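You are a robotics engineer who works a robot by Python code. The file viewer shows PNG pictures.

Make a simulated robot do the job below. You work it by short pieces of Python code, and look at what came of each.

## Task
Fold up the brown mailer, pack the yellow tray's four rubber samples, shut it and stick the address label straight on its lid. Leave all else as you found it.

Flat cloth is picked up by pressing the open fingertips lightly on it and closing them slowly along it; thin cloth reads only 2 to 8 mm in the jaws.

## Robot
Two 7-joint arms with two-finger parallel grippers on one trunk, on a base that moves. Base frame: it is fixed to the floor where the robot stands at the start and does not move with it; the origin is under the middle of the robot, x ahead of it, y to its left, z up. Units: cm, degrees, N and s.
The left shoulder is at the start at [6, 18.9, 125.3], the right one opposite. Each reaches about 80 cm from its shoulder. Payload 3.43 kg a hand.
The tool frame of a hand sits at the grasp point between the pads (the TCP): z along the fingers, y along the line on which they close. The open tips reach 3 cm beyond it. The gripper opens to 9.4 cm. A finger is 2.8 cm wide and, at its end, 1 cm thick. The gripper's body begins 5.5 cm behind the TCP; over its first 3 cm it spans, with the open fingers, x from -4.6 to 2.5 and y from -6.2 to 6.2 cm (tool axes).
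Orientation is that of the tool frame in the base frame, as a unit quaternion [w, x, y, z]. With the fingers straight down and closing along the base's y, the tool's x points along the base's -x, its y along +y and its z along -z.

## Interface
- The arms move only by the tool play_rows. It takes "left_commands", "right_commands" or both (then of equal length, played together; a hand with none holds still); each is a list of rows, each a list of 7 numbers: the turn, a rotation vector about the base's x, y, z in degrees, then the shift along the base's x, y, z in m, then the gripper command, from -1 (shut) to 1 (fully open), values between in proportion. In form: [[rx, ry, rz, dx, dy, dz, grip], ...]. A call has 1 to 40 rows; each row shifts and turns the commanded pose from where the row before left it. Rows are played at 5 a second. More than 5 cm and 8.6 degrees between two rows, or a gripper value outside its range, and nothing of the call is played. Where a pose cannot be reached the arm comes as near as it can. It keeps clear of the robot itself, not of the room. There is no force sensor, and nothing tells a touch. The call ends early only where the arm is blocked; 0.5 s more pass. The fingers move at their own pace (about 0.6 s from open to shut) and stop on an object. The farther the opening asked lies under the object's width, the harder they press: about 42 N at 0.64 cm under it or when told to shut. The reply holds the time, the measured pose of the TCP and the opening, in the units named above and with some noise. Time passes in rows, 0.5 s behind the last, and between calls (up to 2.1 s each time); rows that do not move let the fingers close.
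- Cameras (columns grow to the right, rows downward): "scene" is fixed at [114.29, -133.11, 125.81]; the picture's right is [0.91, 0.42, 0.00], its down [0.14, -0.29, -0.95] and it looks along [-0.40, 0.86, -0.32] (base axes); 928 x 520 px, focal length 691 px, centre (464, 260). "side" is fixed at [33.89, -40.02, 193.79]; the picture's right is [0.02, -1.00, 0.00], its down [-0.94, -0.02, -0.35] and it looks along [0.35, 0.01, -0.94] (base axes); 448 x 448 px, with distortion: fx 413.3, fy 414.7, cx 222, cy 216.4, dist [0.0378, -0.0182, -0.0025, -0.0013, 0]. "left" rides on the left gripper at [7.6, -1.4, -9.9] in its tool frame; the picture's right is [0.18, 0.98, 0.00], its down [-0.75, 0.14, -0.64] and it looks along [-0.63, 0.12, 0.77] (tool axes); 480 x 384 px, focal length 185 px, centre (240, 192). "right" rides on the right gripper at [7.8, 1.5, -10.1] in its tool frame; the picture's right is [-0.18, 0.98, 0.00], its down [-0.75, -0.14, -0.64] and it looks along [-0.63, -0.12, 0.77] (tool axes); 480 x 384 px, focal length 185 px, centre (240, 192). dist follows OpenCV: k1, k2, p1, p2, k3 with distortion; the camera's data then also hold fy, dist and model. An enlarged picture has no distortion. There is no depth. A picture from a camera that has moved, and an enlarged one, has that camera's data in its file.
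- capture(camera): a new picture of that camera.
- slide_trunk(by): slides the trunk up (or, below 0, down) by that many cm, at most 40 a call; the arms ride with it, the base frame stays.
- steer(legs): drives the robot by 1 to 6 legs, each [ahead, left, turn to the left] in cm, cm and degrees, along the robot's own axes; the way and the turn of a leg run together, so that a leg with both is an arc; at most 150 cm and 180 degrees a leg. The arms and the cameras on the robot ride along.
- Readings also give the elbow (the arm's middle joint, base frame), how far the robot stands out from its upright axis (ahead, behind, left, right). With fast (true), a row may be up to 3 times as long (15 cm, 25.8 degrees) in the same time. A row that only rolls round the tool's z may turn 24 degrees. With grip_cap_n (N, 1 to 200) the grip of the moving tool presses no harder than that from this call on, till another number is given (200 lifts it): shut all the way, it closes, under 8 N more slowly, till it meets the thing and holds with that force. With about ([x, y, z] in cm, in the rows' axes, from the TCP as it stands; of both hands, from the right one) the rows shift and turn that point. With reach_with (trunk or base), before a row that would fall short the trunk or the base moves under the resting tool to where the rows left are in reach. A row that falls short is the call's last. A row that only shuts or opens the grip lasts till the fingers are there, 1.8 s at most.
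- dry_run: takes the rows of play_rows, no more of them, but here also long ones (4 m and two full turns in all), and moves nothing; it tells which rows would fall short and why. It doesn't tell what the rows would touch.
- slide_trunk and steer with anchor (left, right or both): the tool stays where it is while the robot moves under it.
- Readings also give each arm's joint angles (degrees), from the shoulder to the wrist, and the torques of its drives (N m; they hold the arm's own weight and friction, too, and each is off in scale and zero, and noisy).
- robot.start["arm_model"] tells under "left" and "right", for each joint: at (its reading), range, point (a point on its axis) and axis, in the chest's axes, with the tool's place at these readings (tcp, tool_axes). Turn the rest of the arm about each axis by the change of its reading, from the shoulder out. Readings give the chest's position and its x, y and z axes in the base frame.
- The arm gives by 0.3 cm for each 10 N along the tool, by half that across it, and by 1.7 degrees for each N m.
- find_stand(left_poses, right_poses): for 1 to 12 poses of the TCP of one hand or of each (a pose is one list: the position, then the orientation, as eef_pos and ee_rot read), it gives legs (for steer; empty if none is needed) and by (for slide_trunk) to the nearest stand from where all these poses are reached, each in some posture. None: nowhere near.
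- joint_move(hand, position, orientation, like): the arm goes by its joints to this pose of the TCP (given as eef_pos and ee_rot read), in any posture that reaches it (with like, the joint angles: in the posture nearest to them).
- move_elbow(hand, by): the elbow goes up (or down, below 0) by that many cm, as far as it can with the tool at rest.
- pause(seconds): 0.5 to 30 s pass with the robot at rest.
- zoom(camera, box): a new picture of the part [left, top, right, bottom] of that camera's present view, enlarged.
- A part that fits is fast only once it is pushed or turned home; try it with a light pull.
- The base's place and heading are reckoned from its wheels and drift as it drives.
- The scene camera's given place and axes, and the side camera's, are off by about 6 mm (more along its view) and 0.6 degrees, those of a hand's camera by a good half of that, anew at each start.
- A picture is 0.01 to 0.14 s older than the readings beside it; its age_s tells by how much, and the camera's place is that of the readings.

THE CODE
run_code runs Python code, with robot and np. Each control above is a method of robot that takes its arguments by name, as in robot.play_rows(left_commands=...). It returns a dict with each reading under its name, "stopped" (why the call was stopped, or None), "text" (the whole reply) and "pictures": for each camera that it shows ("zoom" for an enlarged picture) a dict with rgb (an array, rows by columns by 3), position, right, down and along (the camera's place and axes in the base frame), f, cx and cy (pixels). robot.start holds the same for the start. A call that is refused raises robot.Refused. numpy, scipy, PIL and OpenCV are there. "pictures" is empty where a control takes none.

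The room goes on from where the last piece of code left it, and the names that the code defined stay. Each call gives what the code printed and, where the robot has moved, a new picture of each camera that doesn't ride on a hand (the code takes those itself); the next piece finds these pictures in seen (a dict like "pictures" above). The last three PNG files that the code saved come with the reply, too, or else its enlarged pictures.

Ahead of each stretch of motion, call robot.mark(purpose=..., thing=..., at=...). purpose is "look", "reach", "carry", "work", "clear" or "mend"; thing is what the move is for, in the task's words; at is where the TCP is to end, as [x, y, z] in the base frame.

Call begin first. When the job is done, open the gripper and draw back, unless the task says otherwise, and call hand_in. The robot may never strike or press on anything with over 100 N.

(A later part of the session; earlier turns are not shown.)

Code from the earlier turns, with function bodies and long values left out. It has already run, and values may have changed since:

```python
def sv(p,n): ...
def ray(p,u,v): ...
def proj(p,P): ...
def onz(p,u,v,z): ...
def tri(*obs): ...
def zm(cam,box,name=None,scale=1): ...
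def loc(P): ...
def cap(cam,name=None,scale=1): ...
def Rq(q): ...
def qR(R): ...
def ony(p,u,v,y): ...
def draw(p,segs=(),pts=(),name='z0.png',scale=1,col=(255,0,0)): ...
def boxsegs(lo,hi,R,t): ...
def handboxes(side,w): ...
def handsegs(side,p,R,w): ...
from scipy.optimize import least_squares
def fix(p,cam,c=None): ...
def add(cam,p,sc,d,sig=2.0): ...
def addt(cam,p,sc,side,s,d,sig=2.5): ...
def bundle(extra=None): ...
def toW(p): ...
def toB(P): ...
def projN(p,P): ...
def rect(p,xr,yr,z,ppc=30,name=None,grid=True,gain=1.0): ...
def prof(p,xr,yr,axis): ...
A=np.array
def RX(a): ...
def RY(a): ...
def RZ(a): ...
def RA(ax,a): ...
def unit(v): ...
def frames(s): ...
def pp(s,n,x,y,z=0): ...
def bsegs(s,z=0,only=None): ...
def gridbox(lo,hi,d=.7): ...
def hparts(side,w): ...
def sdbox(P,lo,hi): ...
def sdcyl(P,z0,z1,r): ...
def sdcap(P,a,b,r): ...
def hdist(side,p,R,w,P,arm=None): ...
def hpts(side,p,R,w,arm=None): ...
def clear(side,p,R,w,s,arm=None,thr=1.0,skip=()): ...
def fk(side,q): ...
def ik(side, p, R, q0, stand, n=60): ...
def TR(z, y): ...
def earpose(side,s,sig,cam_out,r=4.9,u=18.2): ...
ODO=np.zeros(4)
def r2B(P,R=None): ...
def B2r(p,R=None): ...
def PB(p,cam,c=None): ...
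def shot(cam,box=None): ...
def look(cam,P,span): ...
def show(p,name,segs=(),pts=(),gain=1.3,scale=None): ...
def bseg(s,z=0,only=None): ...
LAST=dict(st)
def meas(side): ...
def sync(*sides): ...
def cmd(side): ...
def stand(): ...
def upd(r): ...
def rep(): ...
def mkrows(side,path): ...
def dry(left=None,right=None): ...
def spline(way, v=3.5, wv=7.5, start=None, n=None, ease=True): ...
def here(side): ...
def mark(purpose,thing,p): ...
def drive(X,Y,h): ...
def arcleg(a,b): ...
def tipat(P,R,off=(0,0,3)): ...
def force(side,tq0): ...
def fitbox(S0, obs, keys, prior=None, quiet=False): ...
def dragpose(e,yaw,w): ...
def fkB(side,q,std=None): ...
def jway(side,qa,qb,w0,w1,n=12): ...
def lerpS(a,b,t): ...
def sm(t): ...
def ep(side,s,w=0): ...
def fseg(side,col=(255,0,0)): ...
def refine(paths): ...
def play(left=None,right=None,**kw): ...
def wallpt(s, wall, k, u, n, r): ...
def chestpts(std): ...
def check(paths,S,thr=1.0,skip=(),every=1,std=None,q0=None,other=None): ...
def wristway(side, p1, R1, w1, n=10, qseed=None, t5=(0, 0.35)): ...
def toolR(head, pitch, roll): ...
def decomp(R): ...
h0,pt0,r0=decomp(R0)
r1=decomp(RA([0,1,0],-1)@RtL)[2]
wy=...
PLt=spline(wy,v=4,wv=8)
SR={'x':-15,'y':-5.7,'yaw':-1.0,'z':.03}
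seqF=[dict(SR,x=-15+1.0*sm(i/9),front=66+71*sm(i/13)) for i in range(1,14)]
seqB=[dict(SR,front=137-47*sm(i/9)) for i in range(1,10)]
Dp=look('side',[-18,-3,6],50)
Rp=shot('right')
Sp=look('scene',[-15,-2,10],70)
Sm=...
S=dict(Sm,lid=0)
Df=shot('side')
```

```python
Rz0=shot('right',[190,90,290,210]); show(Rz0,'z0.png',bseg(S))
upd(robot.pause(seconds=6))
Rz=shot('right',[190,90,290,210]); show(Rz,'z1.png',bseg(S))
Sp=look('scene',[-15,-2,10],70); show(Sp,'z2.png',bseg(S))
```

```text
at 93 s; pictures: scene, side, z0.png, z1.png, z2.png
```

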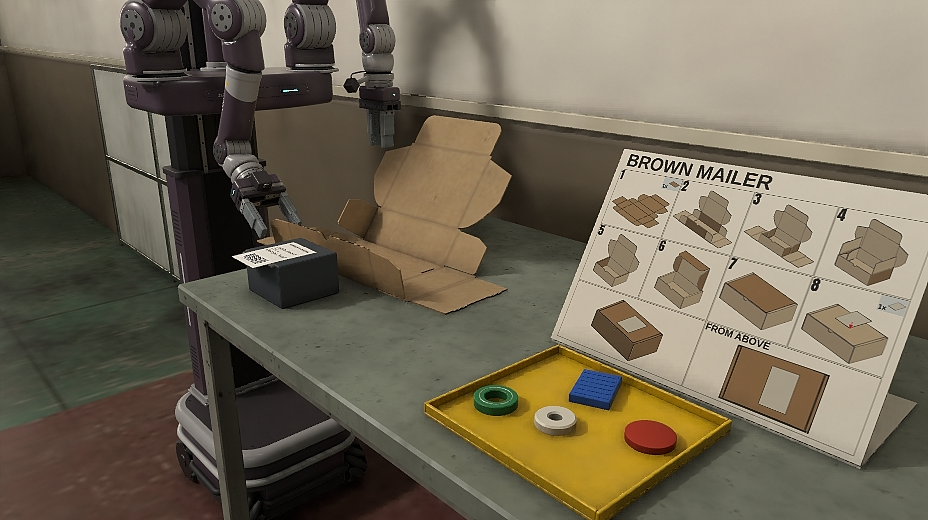

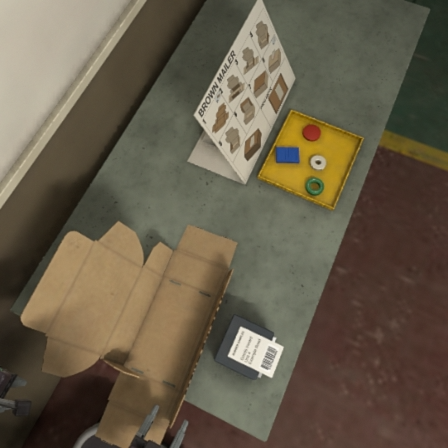

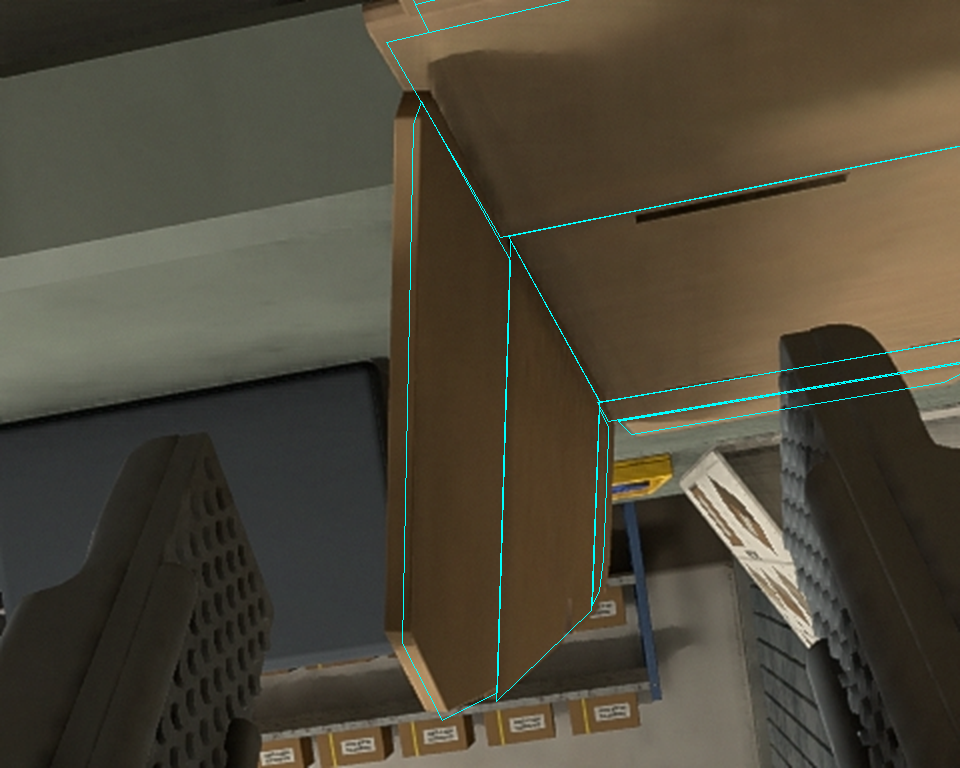

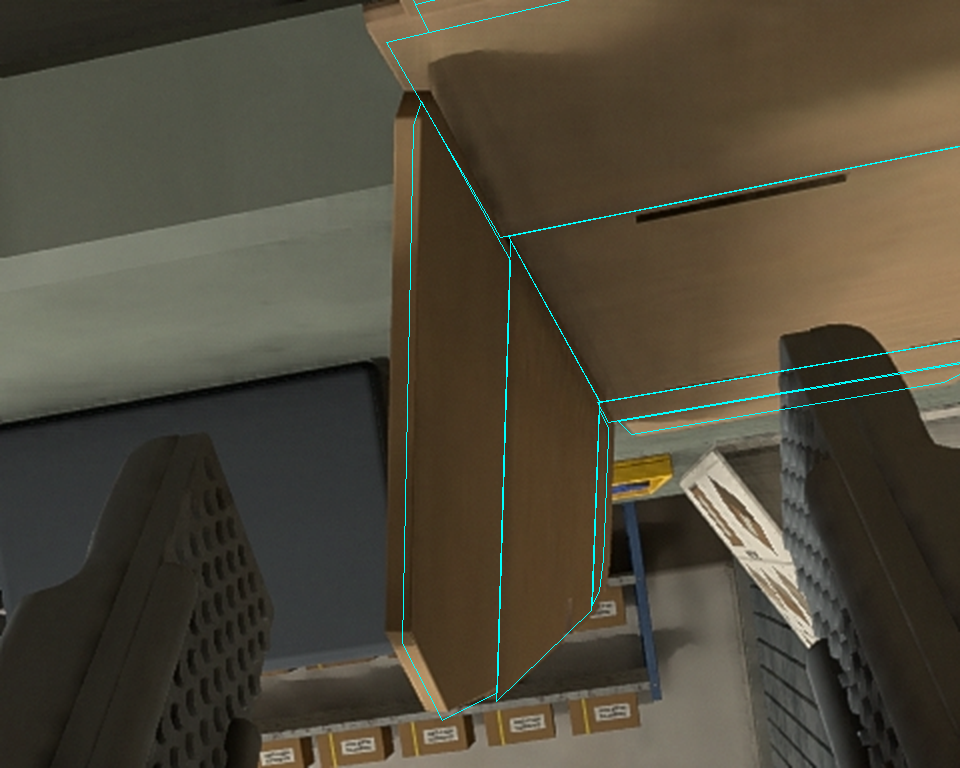

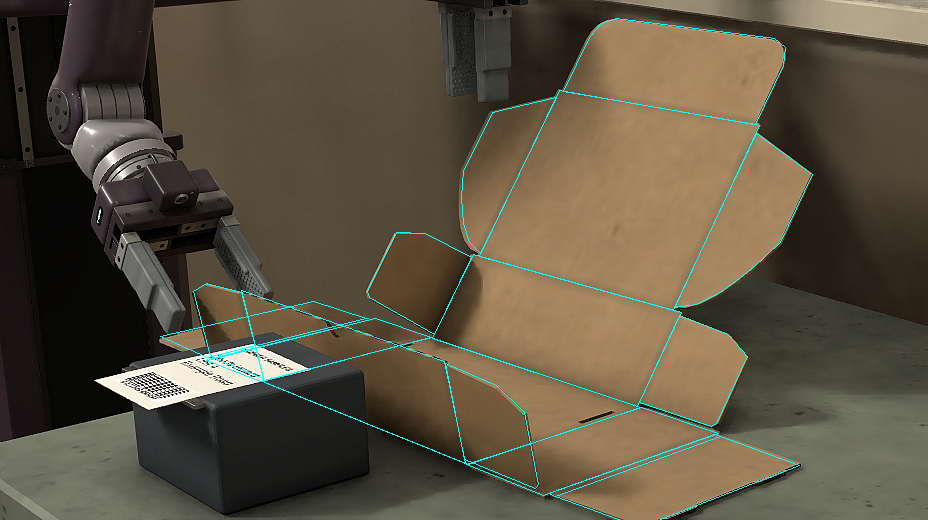

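```python
def earp(s,n,sig,cam_out,tip_u,tip_r,w=0):
    # pinch on ear n; sig: tool's tilt from the ear's length toward its top edge; tip centre at (tip_u from hinge, tip_r above the wall's crease)
    k=1 if n[1]=='B' else -1; j=-1 if n[2]=='L' else 1; R,t=frames(s)[n]
    z=A([-j*np.cos(np.radians(sig)),-k*np.sin(np.radians(sig)),0]); T=TR(z,[0,0,1]); up=A([-j*np.sin(np.radians(sig)),k*np.cos(np.radians(sig)),0])
    if (T[:,0]@up>0)!=cam_out: T=TR(z,[0,0,-1])
    return R@(A([j*(12.22+tip_u),k*(8.13+tip_r),0])-3*z)+t,R@T,w
SU={'x':-14.6,'y':-9.35,'yaw':-1.3,'back':90,'front':90,'eBL':86}
for std in [(4.5,-43,90,43.4),(4.5,-43,90,37)]:
  for co in (False,True):
    print('STD',std,'cam_out',co)
    for s in (S,SU):
        p,R,_=earp(s,'eBR',30,co,5.55,4.4); best=None
        for seed in ([0,60,20,50,110,-80,90],[0,60,20,50,-110,-80,90],[0,60,20,50,110,-80,-90],[0,60,20,50,-110,-80,-90]):
            q,e,arm=ik('right',p,R,A(seed,float),std,100)
            if best is None or e<best[1]: best=(q,e,arm)
        print(best[0].round(),round(best[1],1),best[2][5].round(),clear('right',p,R,.3,s,best[2],thr=3,skip=('eBR',)))
def arcpts(a,leg,n=25):
    out=[]
    for t in np.linspace(0,1,n):
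        th=np.radians(leg[2])*t; V=np.eye(2) if abs(th)<1e-6 else A([[np.sin(th),-(1-np.cos(th))],[1-np.cos(th),np.sin(th)]])/th
        out.append((*(A(a[:2])+RZ(a[2])[:2,:2]@V@A(leg[:2])*t),a[2]+leg[2]*t))
    return out
a=(*r2B([*LAST['robot x, y, heading'][:2],0])[:2],stand()[2]); goals=[(-56,-62,42),(4.5,-66,90),(4.5,-43,90)]; legs=[]
for g in goals:
    leg=arcleg(a,g); legs.append(leg); P=arcpts(a,leg); a=g
    dl=min(sdbox(A([[*(RZ(-h)[:2,:2]@(A([-24.3,-32])-[x,y])),0]]),[-26,-23,-1],[25,23,1])[0]-2.8 for x,y,h in P)
    print(A(leg),'leg clearance',round(dl,1),'hands',[[(A([x,y])+RZ(h)[:2,:2]@A(rel)).round().tolist() for x,y,h in P[::8]] for rel in((33.5,19),(46,-18))])
```

```text
STD (4.5, -43, 90, 43.4) cam_out False
[  -0.  120.  -12.   20. -121.  -90.   88.] 0.4 [23. 14. 14.] {'oR:f-': 3.0, 'table': 1.0}
[  1.  59.  53.  58. -95. -60.  11.] 0.0 [24. -2. 16.] {'table': 1.5}
STD (4.5, -43, 90, 43.4) cam_out True
[  -0.  120.  -12.   20. -121.  -90.  -92.] 0.4 [23. 14. 14.] {'oR:f+': 3.0, 'table': 2.1}
[   1.   51.   87.   17. -103.  -63. -151.] 0.0 [24. -2. 16.] {}
STD (4.5, -43, 90, 37) cam_out False
[  -0.   91.    9.   38. -121.  -86.   79.] 0.0 [23. 15. 13.] {'oR:f-': 3.0, 'table': 1.0}
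[  1.  45.  55.  69. -96. -61.  13.] 0.0 [24. -2. 16.] {'table': 1.5}
STD (4.5, -43, 90, 37) cam_out True
[  -0.   90.   11.   36. -121.  -86. -100.] 0.0 [23. 15. 13.] {'oR:f+': 3.0, 'table': 2.1}
[   1.   33.   87.   35. -103.  -63. -152.] 0.0 [24. -2. 16.] {}
[ -5.85 -64.33  42.13] leg clearance 14.9 hands [[[-40.0, 18.0], [-45.0, 4.0], [-46.0, -11.0], [-44.0, -25.0]], [[-27.0, -19.0], [-24.0, -29.0], [-18.0, -38.0], [-10.0, -45.0]]]
[ 21.58 -58.59  48.  ] leg clearance 6.2 hands [[[-44.0, -25.0], [-35.0, -31.0], [-25.0, -33.0], [-14.0, -32.0]], [[-10.0, -45.0], [3.0, -40.0], [14.0, -31.0], [23.0, -20.0]]]
[23.  0.  0.] leg clearance 3.0 hands [[[-14.0, -32.0], [-14.0, -25.0], [-14.0, -17.0], [-14.0, -9.0]], [[23.0, -20.0], [23.0, -12.0], [23.0, -5.0], [23.0, 3.0]]]
at 93 s; pictures: none, as the robot has not moved
```

```python
p0,R0,w0=here('right'); h0,pt0,r0=decomp(R0); print(h0,pt0,r0)
wy=[here('right'),(p0+[1.0,0,4.5],toolR(h0+2,pt0,r0),w0),(A([-29,-16,16]),toolR(h0+22,33,r0),5),(A([-27,-19,21]),toolR(48,30,r0),4)]
PRt=spline(wy,v=4,wv=8); check({'right':PRt},S,thr=1.5); r=dry(right=PRt)
if 'short' not in r['text']:
    mark('clear','brown mailer',PRt[-1][0]); play(right=PRt); rep()
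```

```text
-0.9999999999999897 35.00000000000001 1.6287477123870245e-14
n 9 end q {'right': [23.0, 32.0, 43.0, 100.0, -75.0, -58.0, 6.0]}
dry: every row is in reach
left tcp [-39.38  17.55  20.03] err [0.12 0.05 0.03] rot err [-0.   0.  -0.1] w 3.62 q [  0.  13.  38. 116.  -0.  13.  90.] tq [-1.03 -9.1  -5.86 -2.55  0.34 -0.2  -0.11]
right tcp [-27.02 -18.98  21.16] err [-0.02  0.02  0.16] rot err [ 0.   0.2 -0.3] w 4.01 q [ 23.  24.  56.  91. -76. -57.  11.] tq [  0.04 -10.44  -7.67  -1.74   0.18  -1.16   0.  ]
t 95.4 stand [-73.02  -1.5   -0.13  43.27]
at 95 s; pictures: scene, side
```

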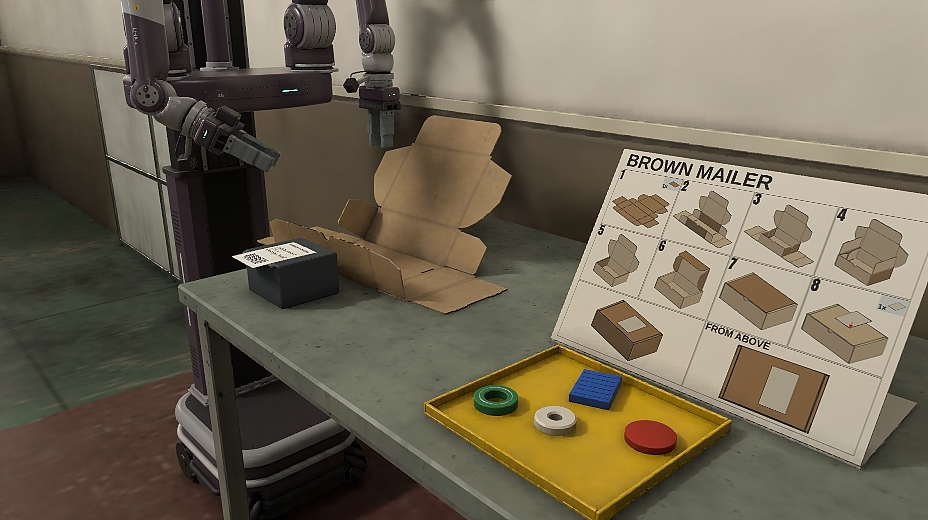

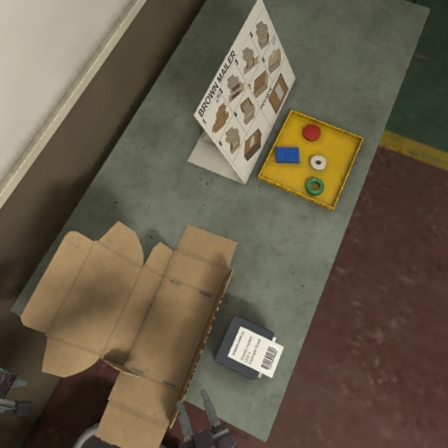

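```python
a=(*r2B([*LAST['robot x, y, heading'][:2],0])[:2],stand()[2]); goals=[(-56,-63,42),(5.5,-66,90)]; legs=[]
for g in goals: legs.append(arcleg(a,g)); a=g
mark('reach','brown mailer',[23,-20,21]); r=upd(robot.steer(legs=legs)); sync(); rep()
Df=shot('side'); Sf=shot('scene')
Dp=look('side',[4,-28,18],62); show(Dp,'z0.png',fseg('left')+fseg('right'))
Sp=look('scene',[4,-28,18],66); show(Sp,'z1.png',fseg('left')+fseg('right'))
```

```text
left tcp [-13.05 -31.45  20.08] err [0. 0. 0.] rot err [0. 0. 0.] w 3.62 q [  1.  13.  38. 116.  -0.  13.  90.] tq [-0.65 -9.68 -5.84 -2.96  0.18 -0.12 -0.12]
right tcp [ 23.78 -20.52  21.05] err [0. 0. 0.] rot err [0. 0. 0.] w 4.01 q [ 22.  23.  56.  92. -76. -57.  11.] tq [ -0.28 -10.28  -7.48  -1.8    0.11  -1.13   0.06]
t 102.0 stand [  4.85 -65.64  87.85  43.5 ]
at 102 s; pictures: scene, side, z0.png, z1.png
```

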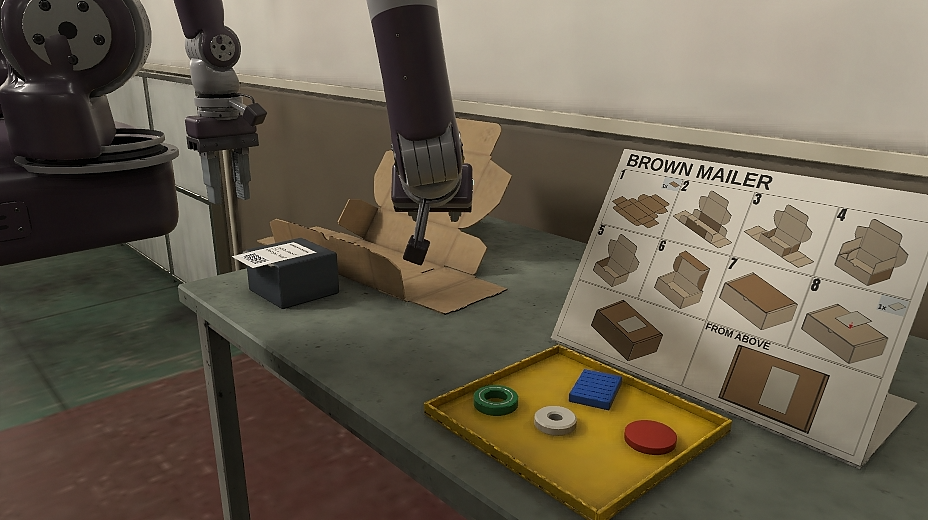

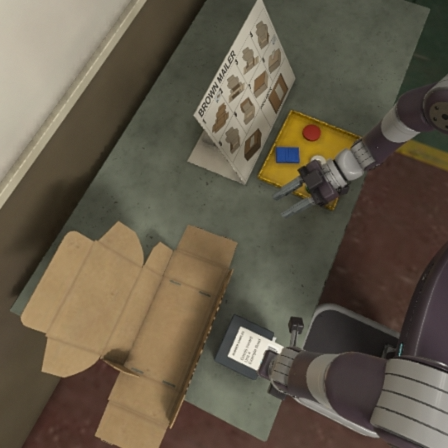

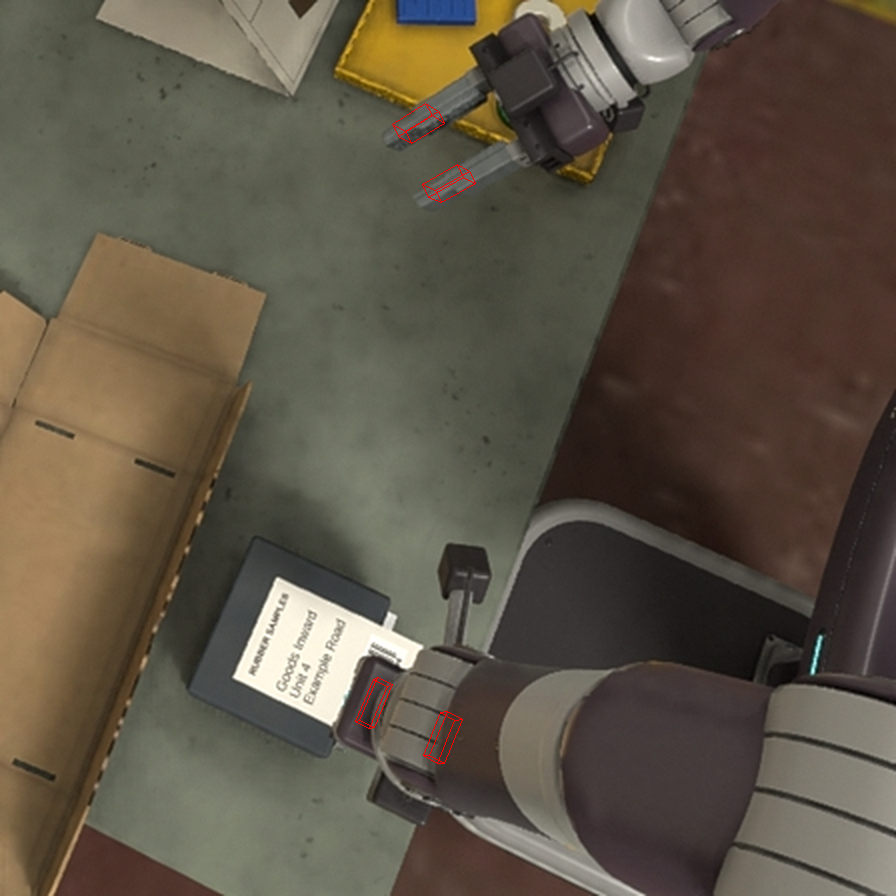

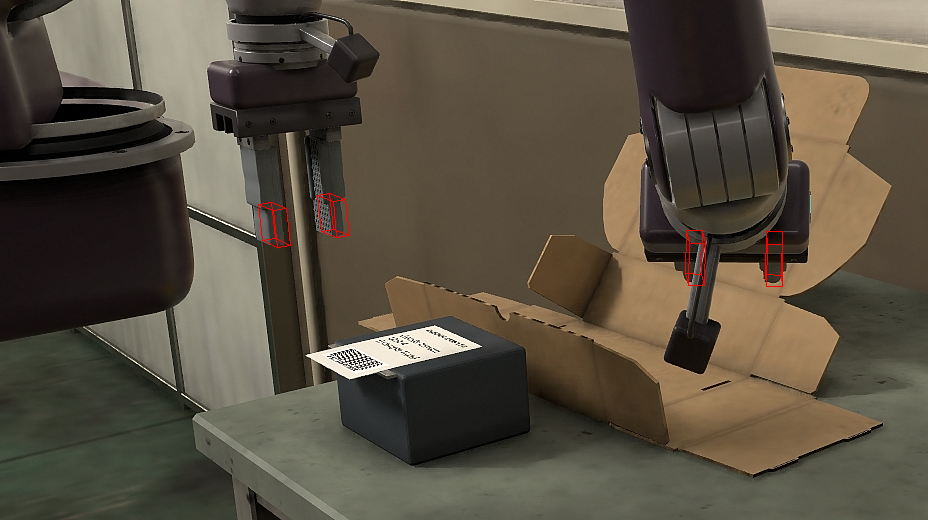

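```python
ODO[:]+=[-0.7,0.35,0,0]
a=(*r2B([*LAST['robot x, y, heading'][:2],0])[:2],stand()[2]); leg=arcleg(a,(5.5,-43,90)); print(a,leg)
mark('reach','brown mailer',[23,3,15]); r=upd(robot.steer(legs=[leg])); r=upd(robot.slide_trunk(by=-6)); sync(); rep()
Lp=shot('left'); Rp=shot('right'); show(Lp,'z0.png',bseg(S)); show(Rp,'z1.png',bseg(S))
Dp=look('side',[2,-6,10],62); show(Dp,'z2.png',fseg('left')+fseg('right')+bseg(S))
```

```text
(np.float64(3.9910093814647425), np.float64(-65.25224575299039), np.float64(87.8458714172534)) [22.277991034750652, -1.0905080719430713, 2.154128582746594]
left tcp [-13.8   -9.55  14.11] err [0. 0. 0.] rot err [0. 0. 0.] w 3.62 q [  0.  13.  38. 116.  -0.  13.  90.] tq [-0.64 -9.45 -6.56 -3.37  0.19 -0.24 -0.09]
right tcp [22.71  2.85 15.11] err [0. 0. 0.] rot err [0. 0. 0.] w 4.01 q [ 22.  23.  56.  91. -76. -57.  11.] tq [ -0.07 -10.08  -7.54  -2.14   0.17  -1.17  -0.03]
t 104.9 stand [  5.3  -42.96  89.94  37.52]
at 105 s; pictures: scene, side, z0.png, z1.png, z2.png
```

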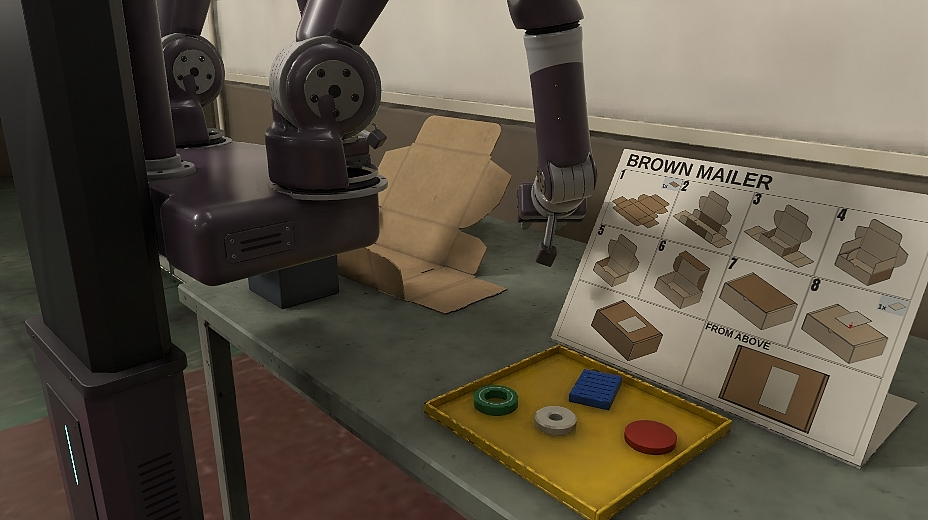

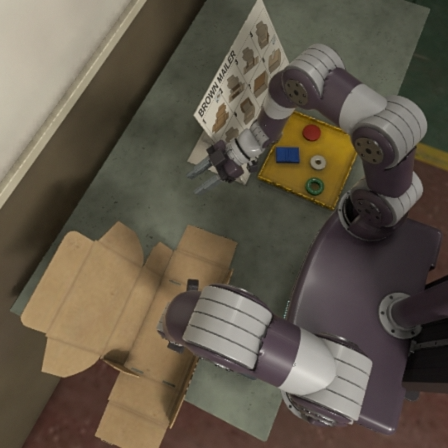

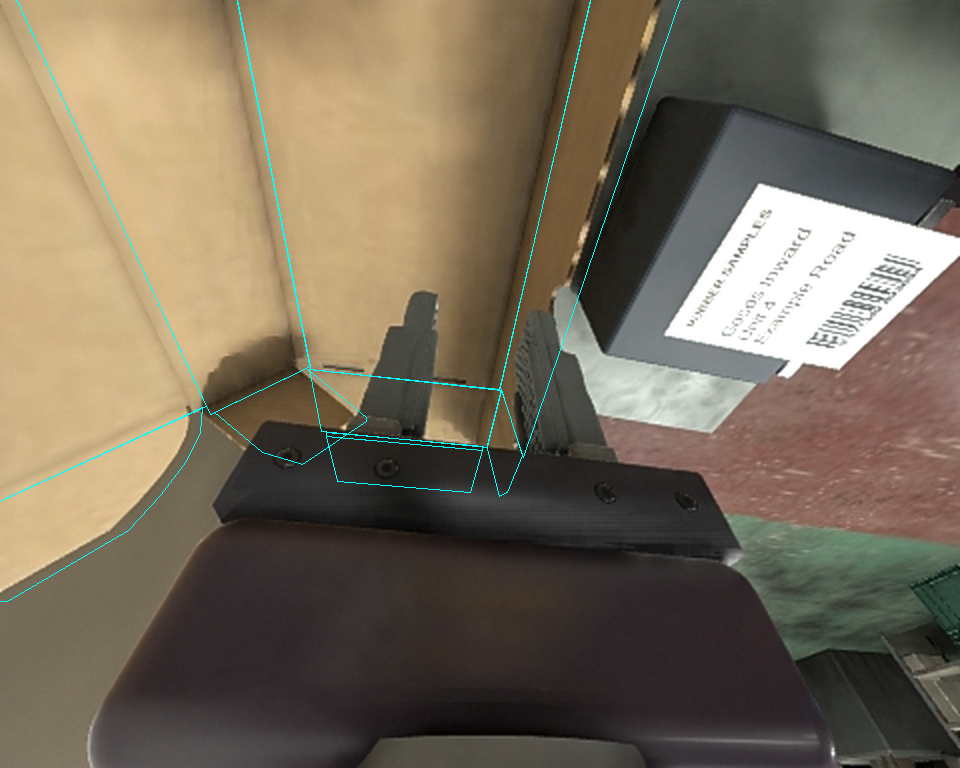

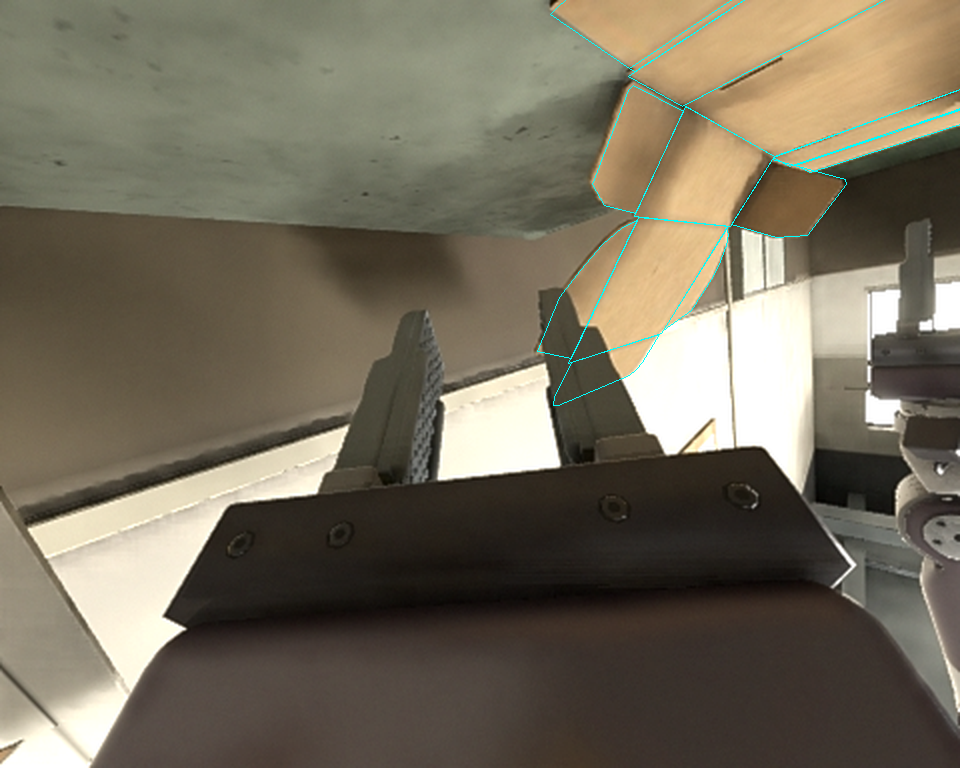

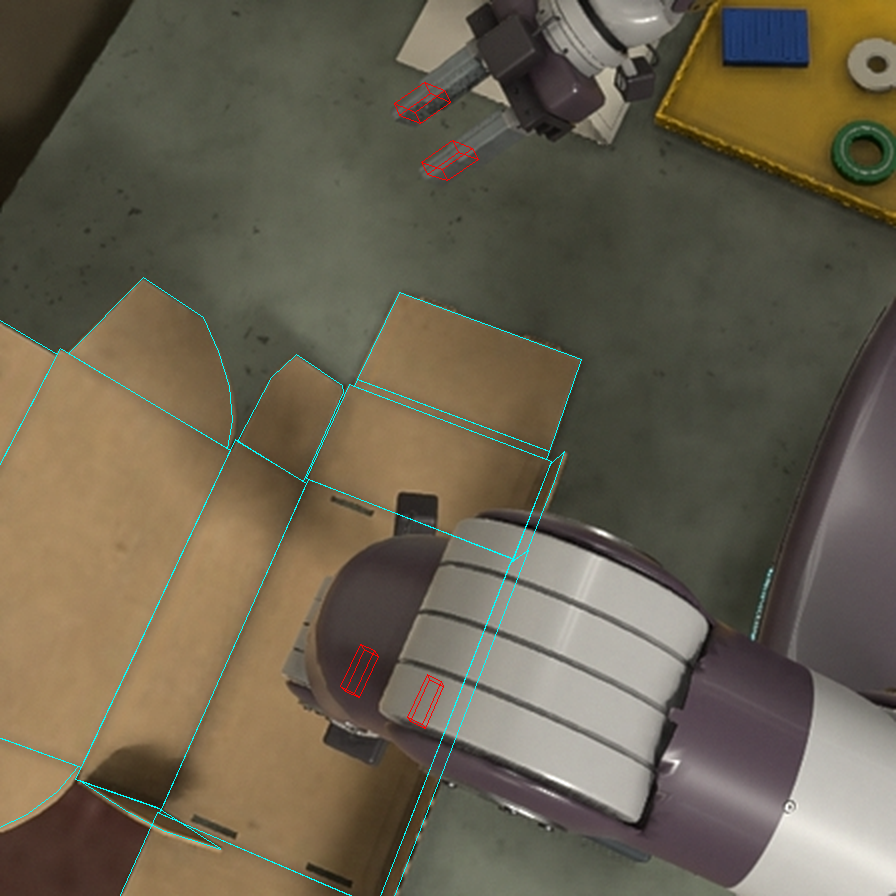

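```python
LAB={'BL':A([-14.57,-20.36,7.46]),'BR':A([-7.01,-20.53,7.46]),'FL':A([-14.78,-31.77,7.45]),'FR':A([-7.21,-31.9,7.44])}
def fitodo(obs,tobs=()):
    o0=ODO.copy()
    def res(x):
        ODO[[0,1,3]]=x; r=[]
        for p,sc,L in obs:
            q=PB(p['raw'],p['cam'])
            for P,uv in L: r+=list((proj(q,P)-A(uv)/sc)*np.linalg.norm(P-q['position'])/q['f'])
        for p,sc,side,off,uv in tobs:
            t,R=meas(side); P=t+R@A(off,float); r+=list((proj(p,P)-A(uv)/sc)*np.linalg.norm(P-p['position'])/p['f'])
        return A(r)
    o=least_squares(res,o0[[0,1,3]],loss='soft_l1',f_scale=.15); res(o.x); print('ODO',o0,'->',ODO,'res',o.fun.round(2))
fitodo([(Lp,2,[(LAB['BL'],(665,334)),(LAB['BR'],(758,184)),(LAB['FL'],(838,369)),(pp(S,'base',-11.9,4.32,.15),(342,368)),(pp(S,'lid',-11.42,15.95,.15),(188,408))]),
        (Rp,2,[(pp(S,'iR',28.6,7.55,.15),(551,10)),(pp(S,'eBR',19.95,14.12),(592,184)),(pp(S,'eBL',-19.95,8.8),(847,183)),(pp(S,'base',11.9,4.32,.15),(751,73))])])
rep()
Lp=shot('left'); Rp=shot('right'); show(Lp,'z0.png',bseg(S)+boxsegs([-16.8,-28.6,0],[-4.9,-17.6,7.5],np.eye(3),np.zeros(3))); show(Rp,'z1.png',bseg(S))
Dp=look('side',[21,3,14],18); show(Dp,'z2.png',fseg('right'))
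print('dispenser bottom back corner',onz(Lp,661/2,98/2,0),'top corners',onz(Lp,735/2,108/2,7.4),onz(Lp,604/2,352/2,7.4))
```

```text
ODO [-0.58  0.18  0.    0.  ] -> [-0.85  0.1   0.    1.48] res [ 0.22  0.22  0.48  0.41  0.26  0.41  0.43 -0.12  0.55 -0.58  0.05  0.04 -0.17 -0.04 -1.62  0.65 -0.43  0.54]
left tcp [-13.82  -9.97  14.11] err [0. 0. 0.] rot err [0. 0. 0.] w 3.62 q [  0.  13.  38. 116.  -0.  13.  90.] tq [-0.64 -9.45 -6.56 -3.37  0.19 -0.24 -0.09]
right tcp [22.36  3.37 15.11] err [0. 0. 0.] rot err [0. 0. 0.] w 4.01 q [ 22.  23.  56.  91. -76. -57.  11.] tq [ -0.07 -10.08  -7.54  -2.14   0.17  -1.17  -0.03]
t 104.9 stand [  6.14 -42.87  91.42  37.52]
dispenser bottom back corner [ -4.8  -17.42   0.  ] top corners [ -4.77 -17.45   7.4 ] [-16.26 -17.31   7.4 ]
at 105 s; pictures: z0.png, z1.png, z2.png
```

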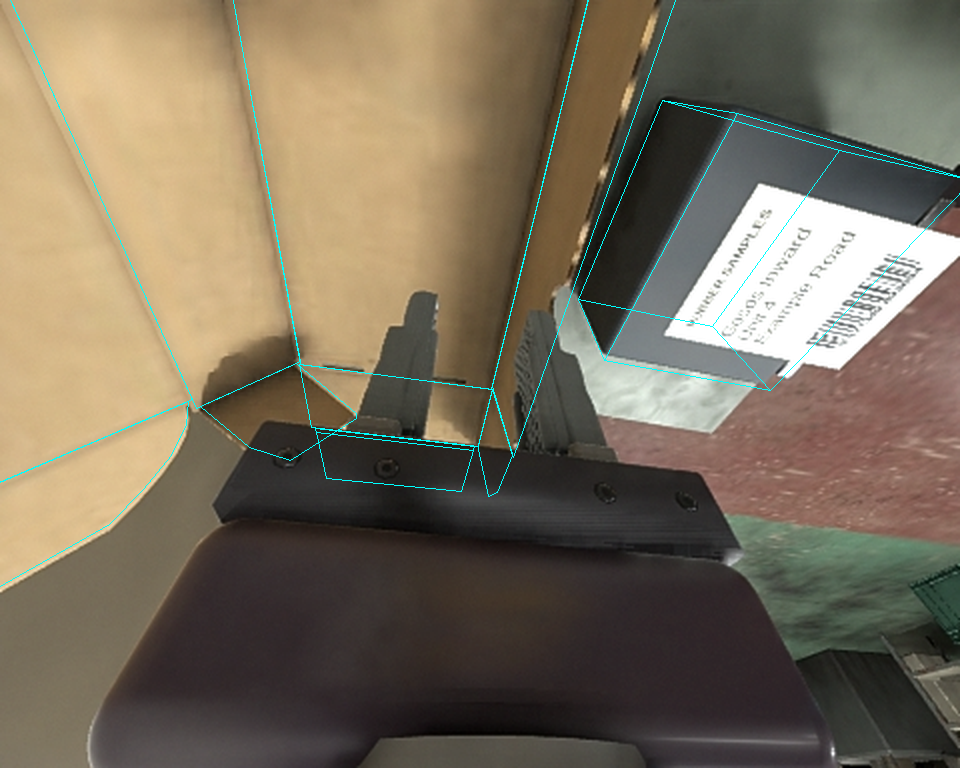

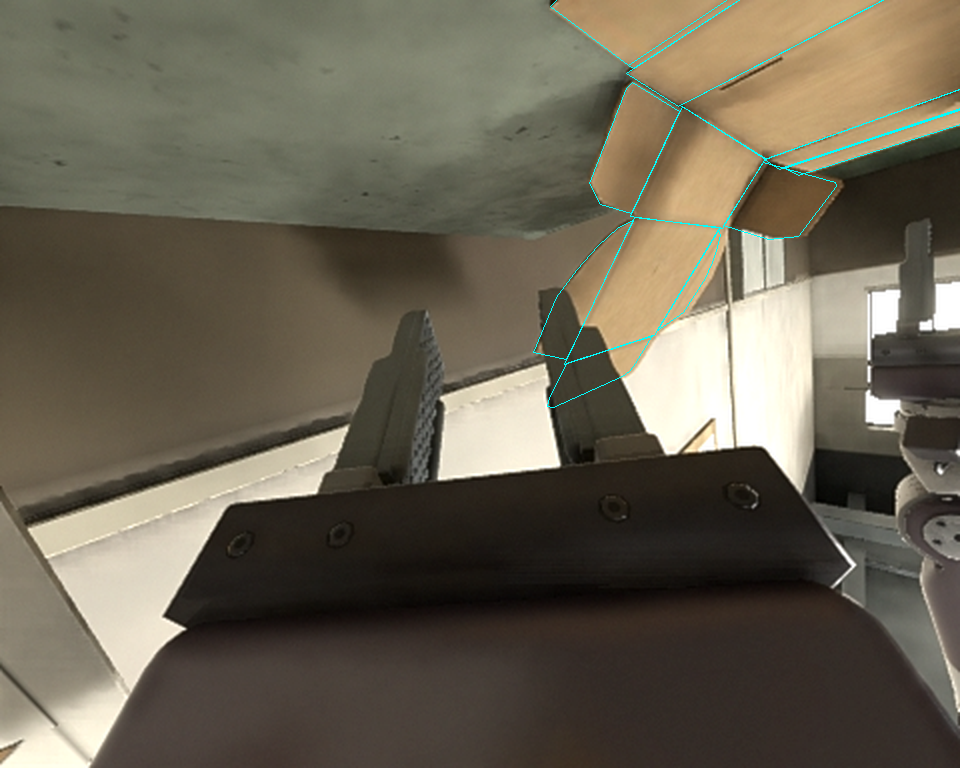

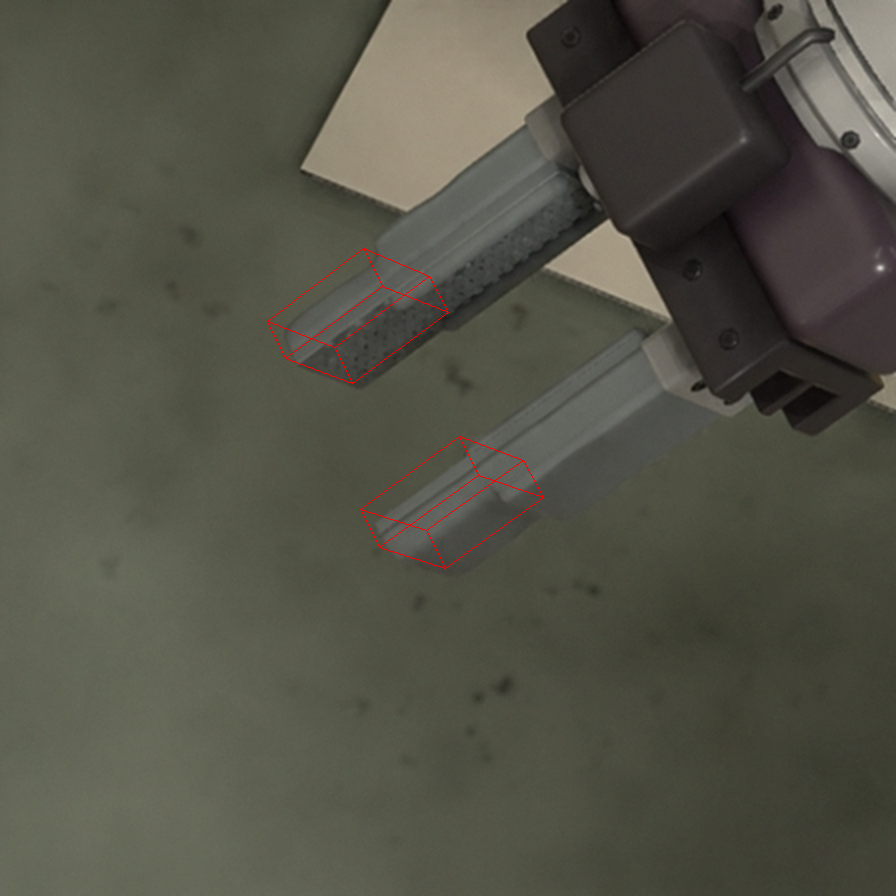

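```python
ODO[:]=[-0.95,-0.05,0,1.2]
def gR(s,w=0): return earp(s,'eBR',35,False,5.75,4.4,w)
def gL(s,w=0): return earp(s,'eFL',90,True,5.3,5.1,w)
pR,RR,_=gR(S); pL,RL,_=gL(S); print(pR,decomp(RR),pL,RL)
wR=[here('right'),(pR-7*RR[:,2]+[0,0,1.5],RR,4.0),(pR-4*RR[:,2],RR,4.0)]
wL=[here('left'),(pL-5.5*RL[:,2]+[4,1,1],RL,3.6),(pL-4.2*RL[:,2],RL,3.6)]
nR=len(spline(wR,v=3.5,wv=7.5)); PP={'right':spline(wR,n=nR),'left':spline(wL,n=nR)}
check(PP,S,thr=1.5); r=dry(**PP)
```

```text
[5.56 8.   5.12] (np.float64(-155.0924477035379), np.float64(27.563114921264184), np.float64(41.80245330720073)) [-31.45 -14.87   8.16] [[ 1.    0.03 -0.01]
 [ 0.03 -0.98  0.18]
 [-0.   -0.18 -0.98]]
0 [('right', {'card:body': 0.8})]
1 [('right', {'card:body': -0.4})]
2 [('right', {'card:neck': -0.3})]
3 [('right', {'card:neck': -2.1})]
4 [('right', {'card:wrist': -3.7})]
5 [('right', {'card:fore': -3.8})]
6 [('right', {'card:fore': -2.3})]
7 [('right', {'card:fore': -1.7})]
8 [('right', {'card:fore': 0.3})]
n 11 end q {'right': [2.0, 94.0, -0.0, 38.0, -127.0, -89.0, 84.0], 'left': [43.0, 12.0, 45.0, 115.0, 89.0, 7.0, -41.0]}
dry: every row is in reach
at 105 s; pictures: scene, side
```

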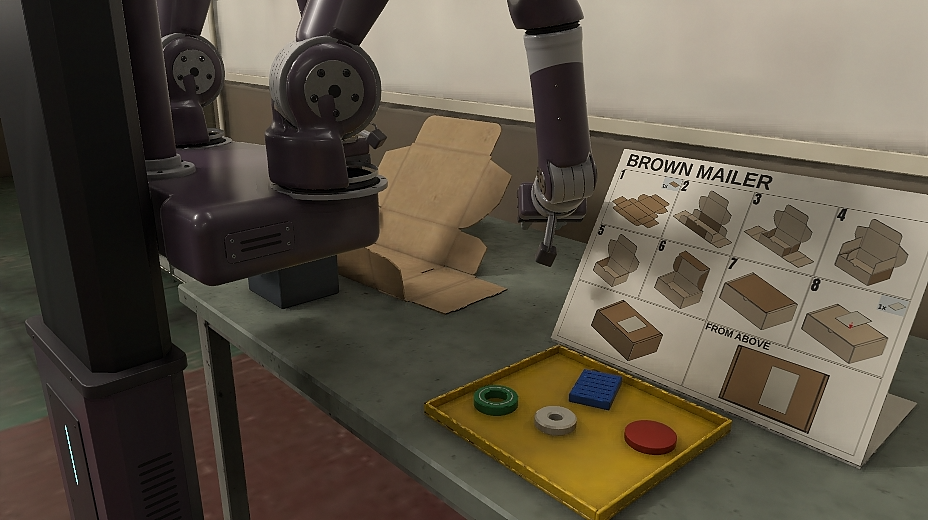

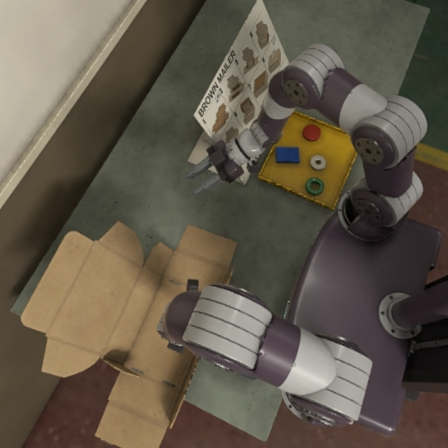

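```python
h0,pt0,r0=decomp(here('right')[1]); print(h0,pt0,r0)
def byw(Wp,R,w): return (A(Wp,float)+20.5*R[:,2],R,w)
wR=[here('right'),byw([28,-7,24],toolR(146,31,6),4),byw([24.5,1,22.5],toolR(166,31,16),4),byw([25,10,19.5],toolR(188,30,31),4),(pR-3.2*RR[:,2],RR,4.0)]
nR=len(spline(wR,v=3.5,wv=7.5)); PP={'right':spline(wR,n=nR),'left':spline(wL,n=nR)}
q=check(PP,S,thr=2.0)
SU={'x':-14.6,'y':-9.15,'yaw':-1.3,'back':90,'front':90,'eBL':86,'z':0.03}
seqU=[lerpS(S,SU,sm(i/9)) for i in range(1,10)]
seqE=[dict(SU,eFL=152*sm(i/14)) for i in range(1,15)]
P2={'right':[gR(S,4)]+[gR(s) for s in seqU+seqE],'left':[gL(S,3)]+[gL(s) for s in seqU+seqE]}
check(P2,[S]+seqU+seqE,thr=1.0,skip=('eBR','eFL'),q0=q); r=dry(**{s:PP[s]+P2[s] for s in PP})
```

```text
139.06551340288505 30.231410679240167 0.26024958230116263
7 [('right', {'eBR:f-': 1.3})]
8 [('right', {'eBR:f-': 0.9})]
9 [('right', {'eBR:f-': 1.5})]
10 [('right', {'eBR:f-': 2.0})]
n 11 end q {'right': [1.0, 94.0, -0.0, 39.0, -126.0, -88.0, 83.0], 'left': [43.0, 12.0, 45.0, 115.0, 89.0, 7.0, -41.0]}
21 [('left', {'front:g-': 0.8})]
22 [('left', {'front:g-': 0.3})]
23 [('left', {'front:g-': 0.2})]
n 24 end q {'right': [-1.0, 59.0, 23.0, 95.0, -89.0, -55.0, 5.0], 'left': [20.0, 24.0, 40.0, 118.0, 3.0, -2.0, -87.0]}
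dry: every row is in reach
at 105 s; pictures: scene, side
```

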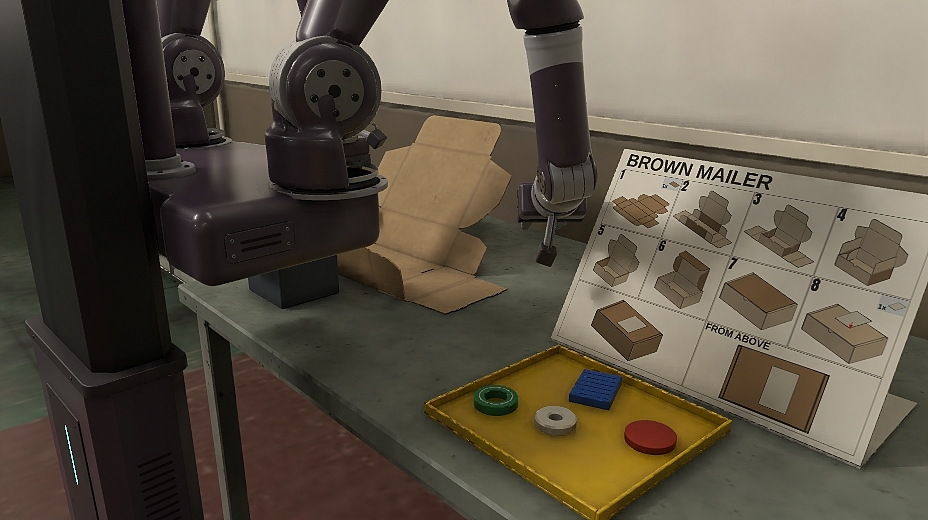

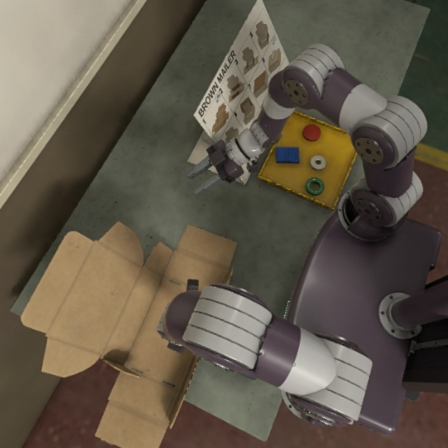

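```python
wR[3]=byw([25.6,10.6,19.8],toolR(188,30,31),4)
PP={'right':spline(wR,n=nR),'left':spline(wL,n=nR)}; check(PP,S,thr=1.8)
mark('reach','brown mailer',PP['right'][-1][0]); play(**PP); rep()
Lp=shot('left'); Rp=shot('right'); show(Lp,'z0.png',bseg(S)); show(Rp,'z1.png',bseg(S))
Dp=look('side',[-12,-4,6],60); show(Dp,'z2.png',fseg('left')+fseg('right')+bseg(S))
```

```text
7 [('right', {'card:wrist': 1.7})]
8 [('right', {'eBR:f-': 1.6})]
9 [('right', {'eBR:f-': 1.8})]
n 11 end q {'right': [1.0, 94.0, -0.0, 39.0, -126.0, -88.0, 83.0], 'left': [43.0, 12.0, 45.0, 115.0, 89.0, 7.0, -41.0]}
left tcp [-31.34 -15.49  12.23] err [ 0.07  0.13 -0.06] rot err [-0.1 -0.2  0. ] w 3.62 q [ 43.  -5.  67. 100.  36.  12.  12.] tq [-0.78 -8.28 -7.11 -3.34  0.32 -0.3  -0.17]
right tcp [8.04 9.25 6.65] err [-0.09  0.05  0.05] rot err [-0.1  0.   0.2] w 4.01 q [   1.   91.    7.   34. -127.  -89.   84.] tq [  0.15 -17.19  -9.25  -3.34   0.72  -0.85   0.01]
t 108.1 stand [  5.73 -43.    91.14  37.17]
at 108 s; pictures: scene, side, z0.png, z1.png, z2.png
```

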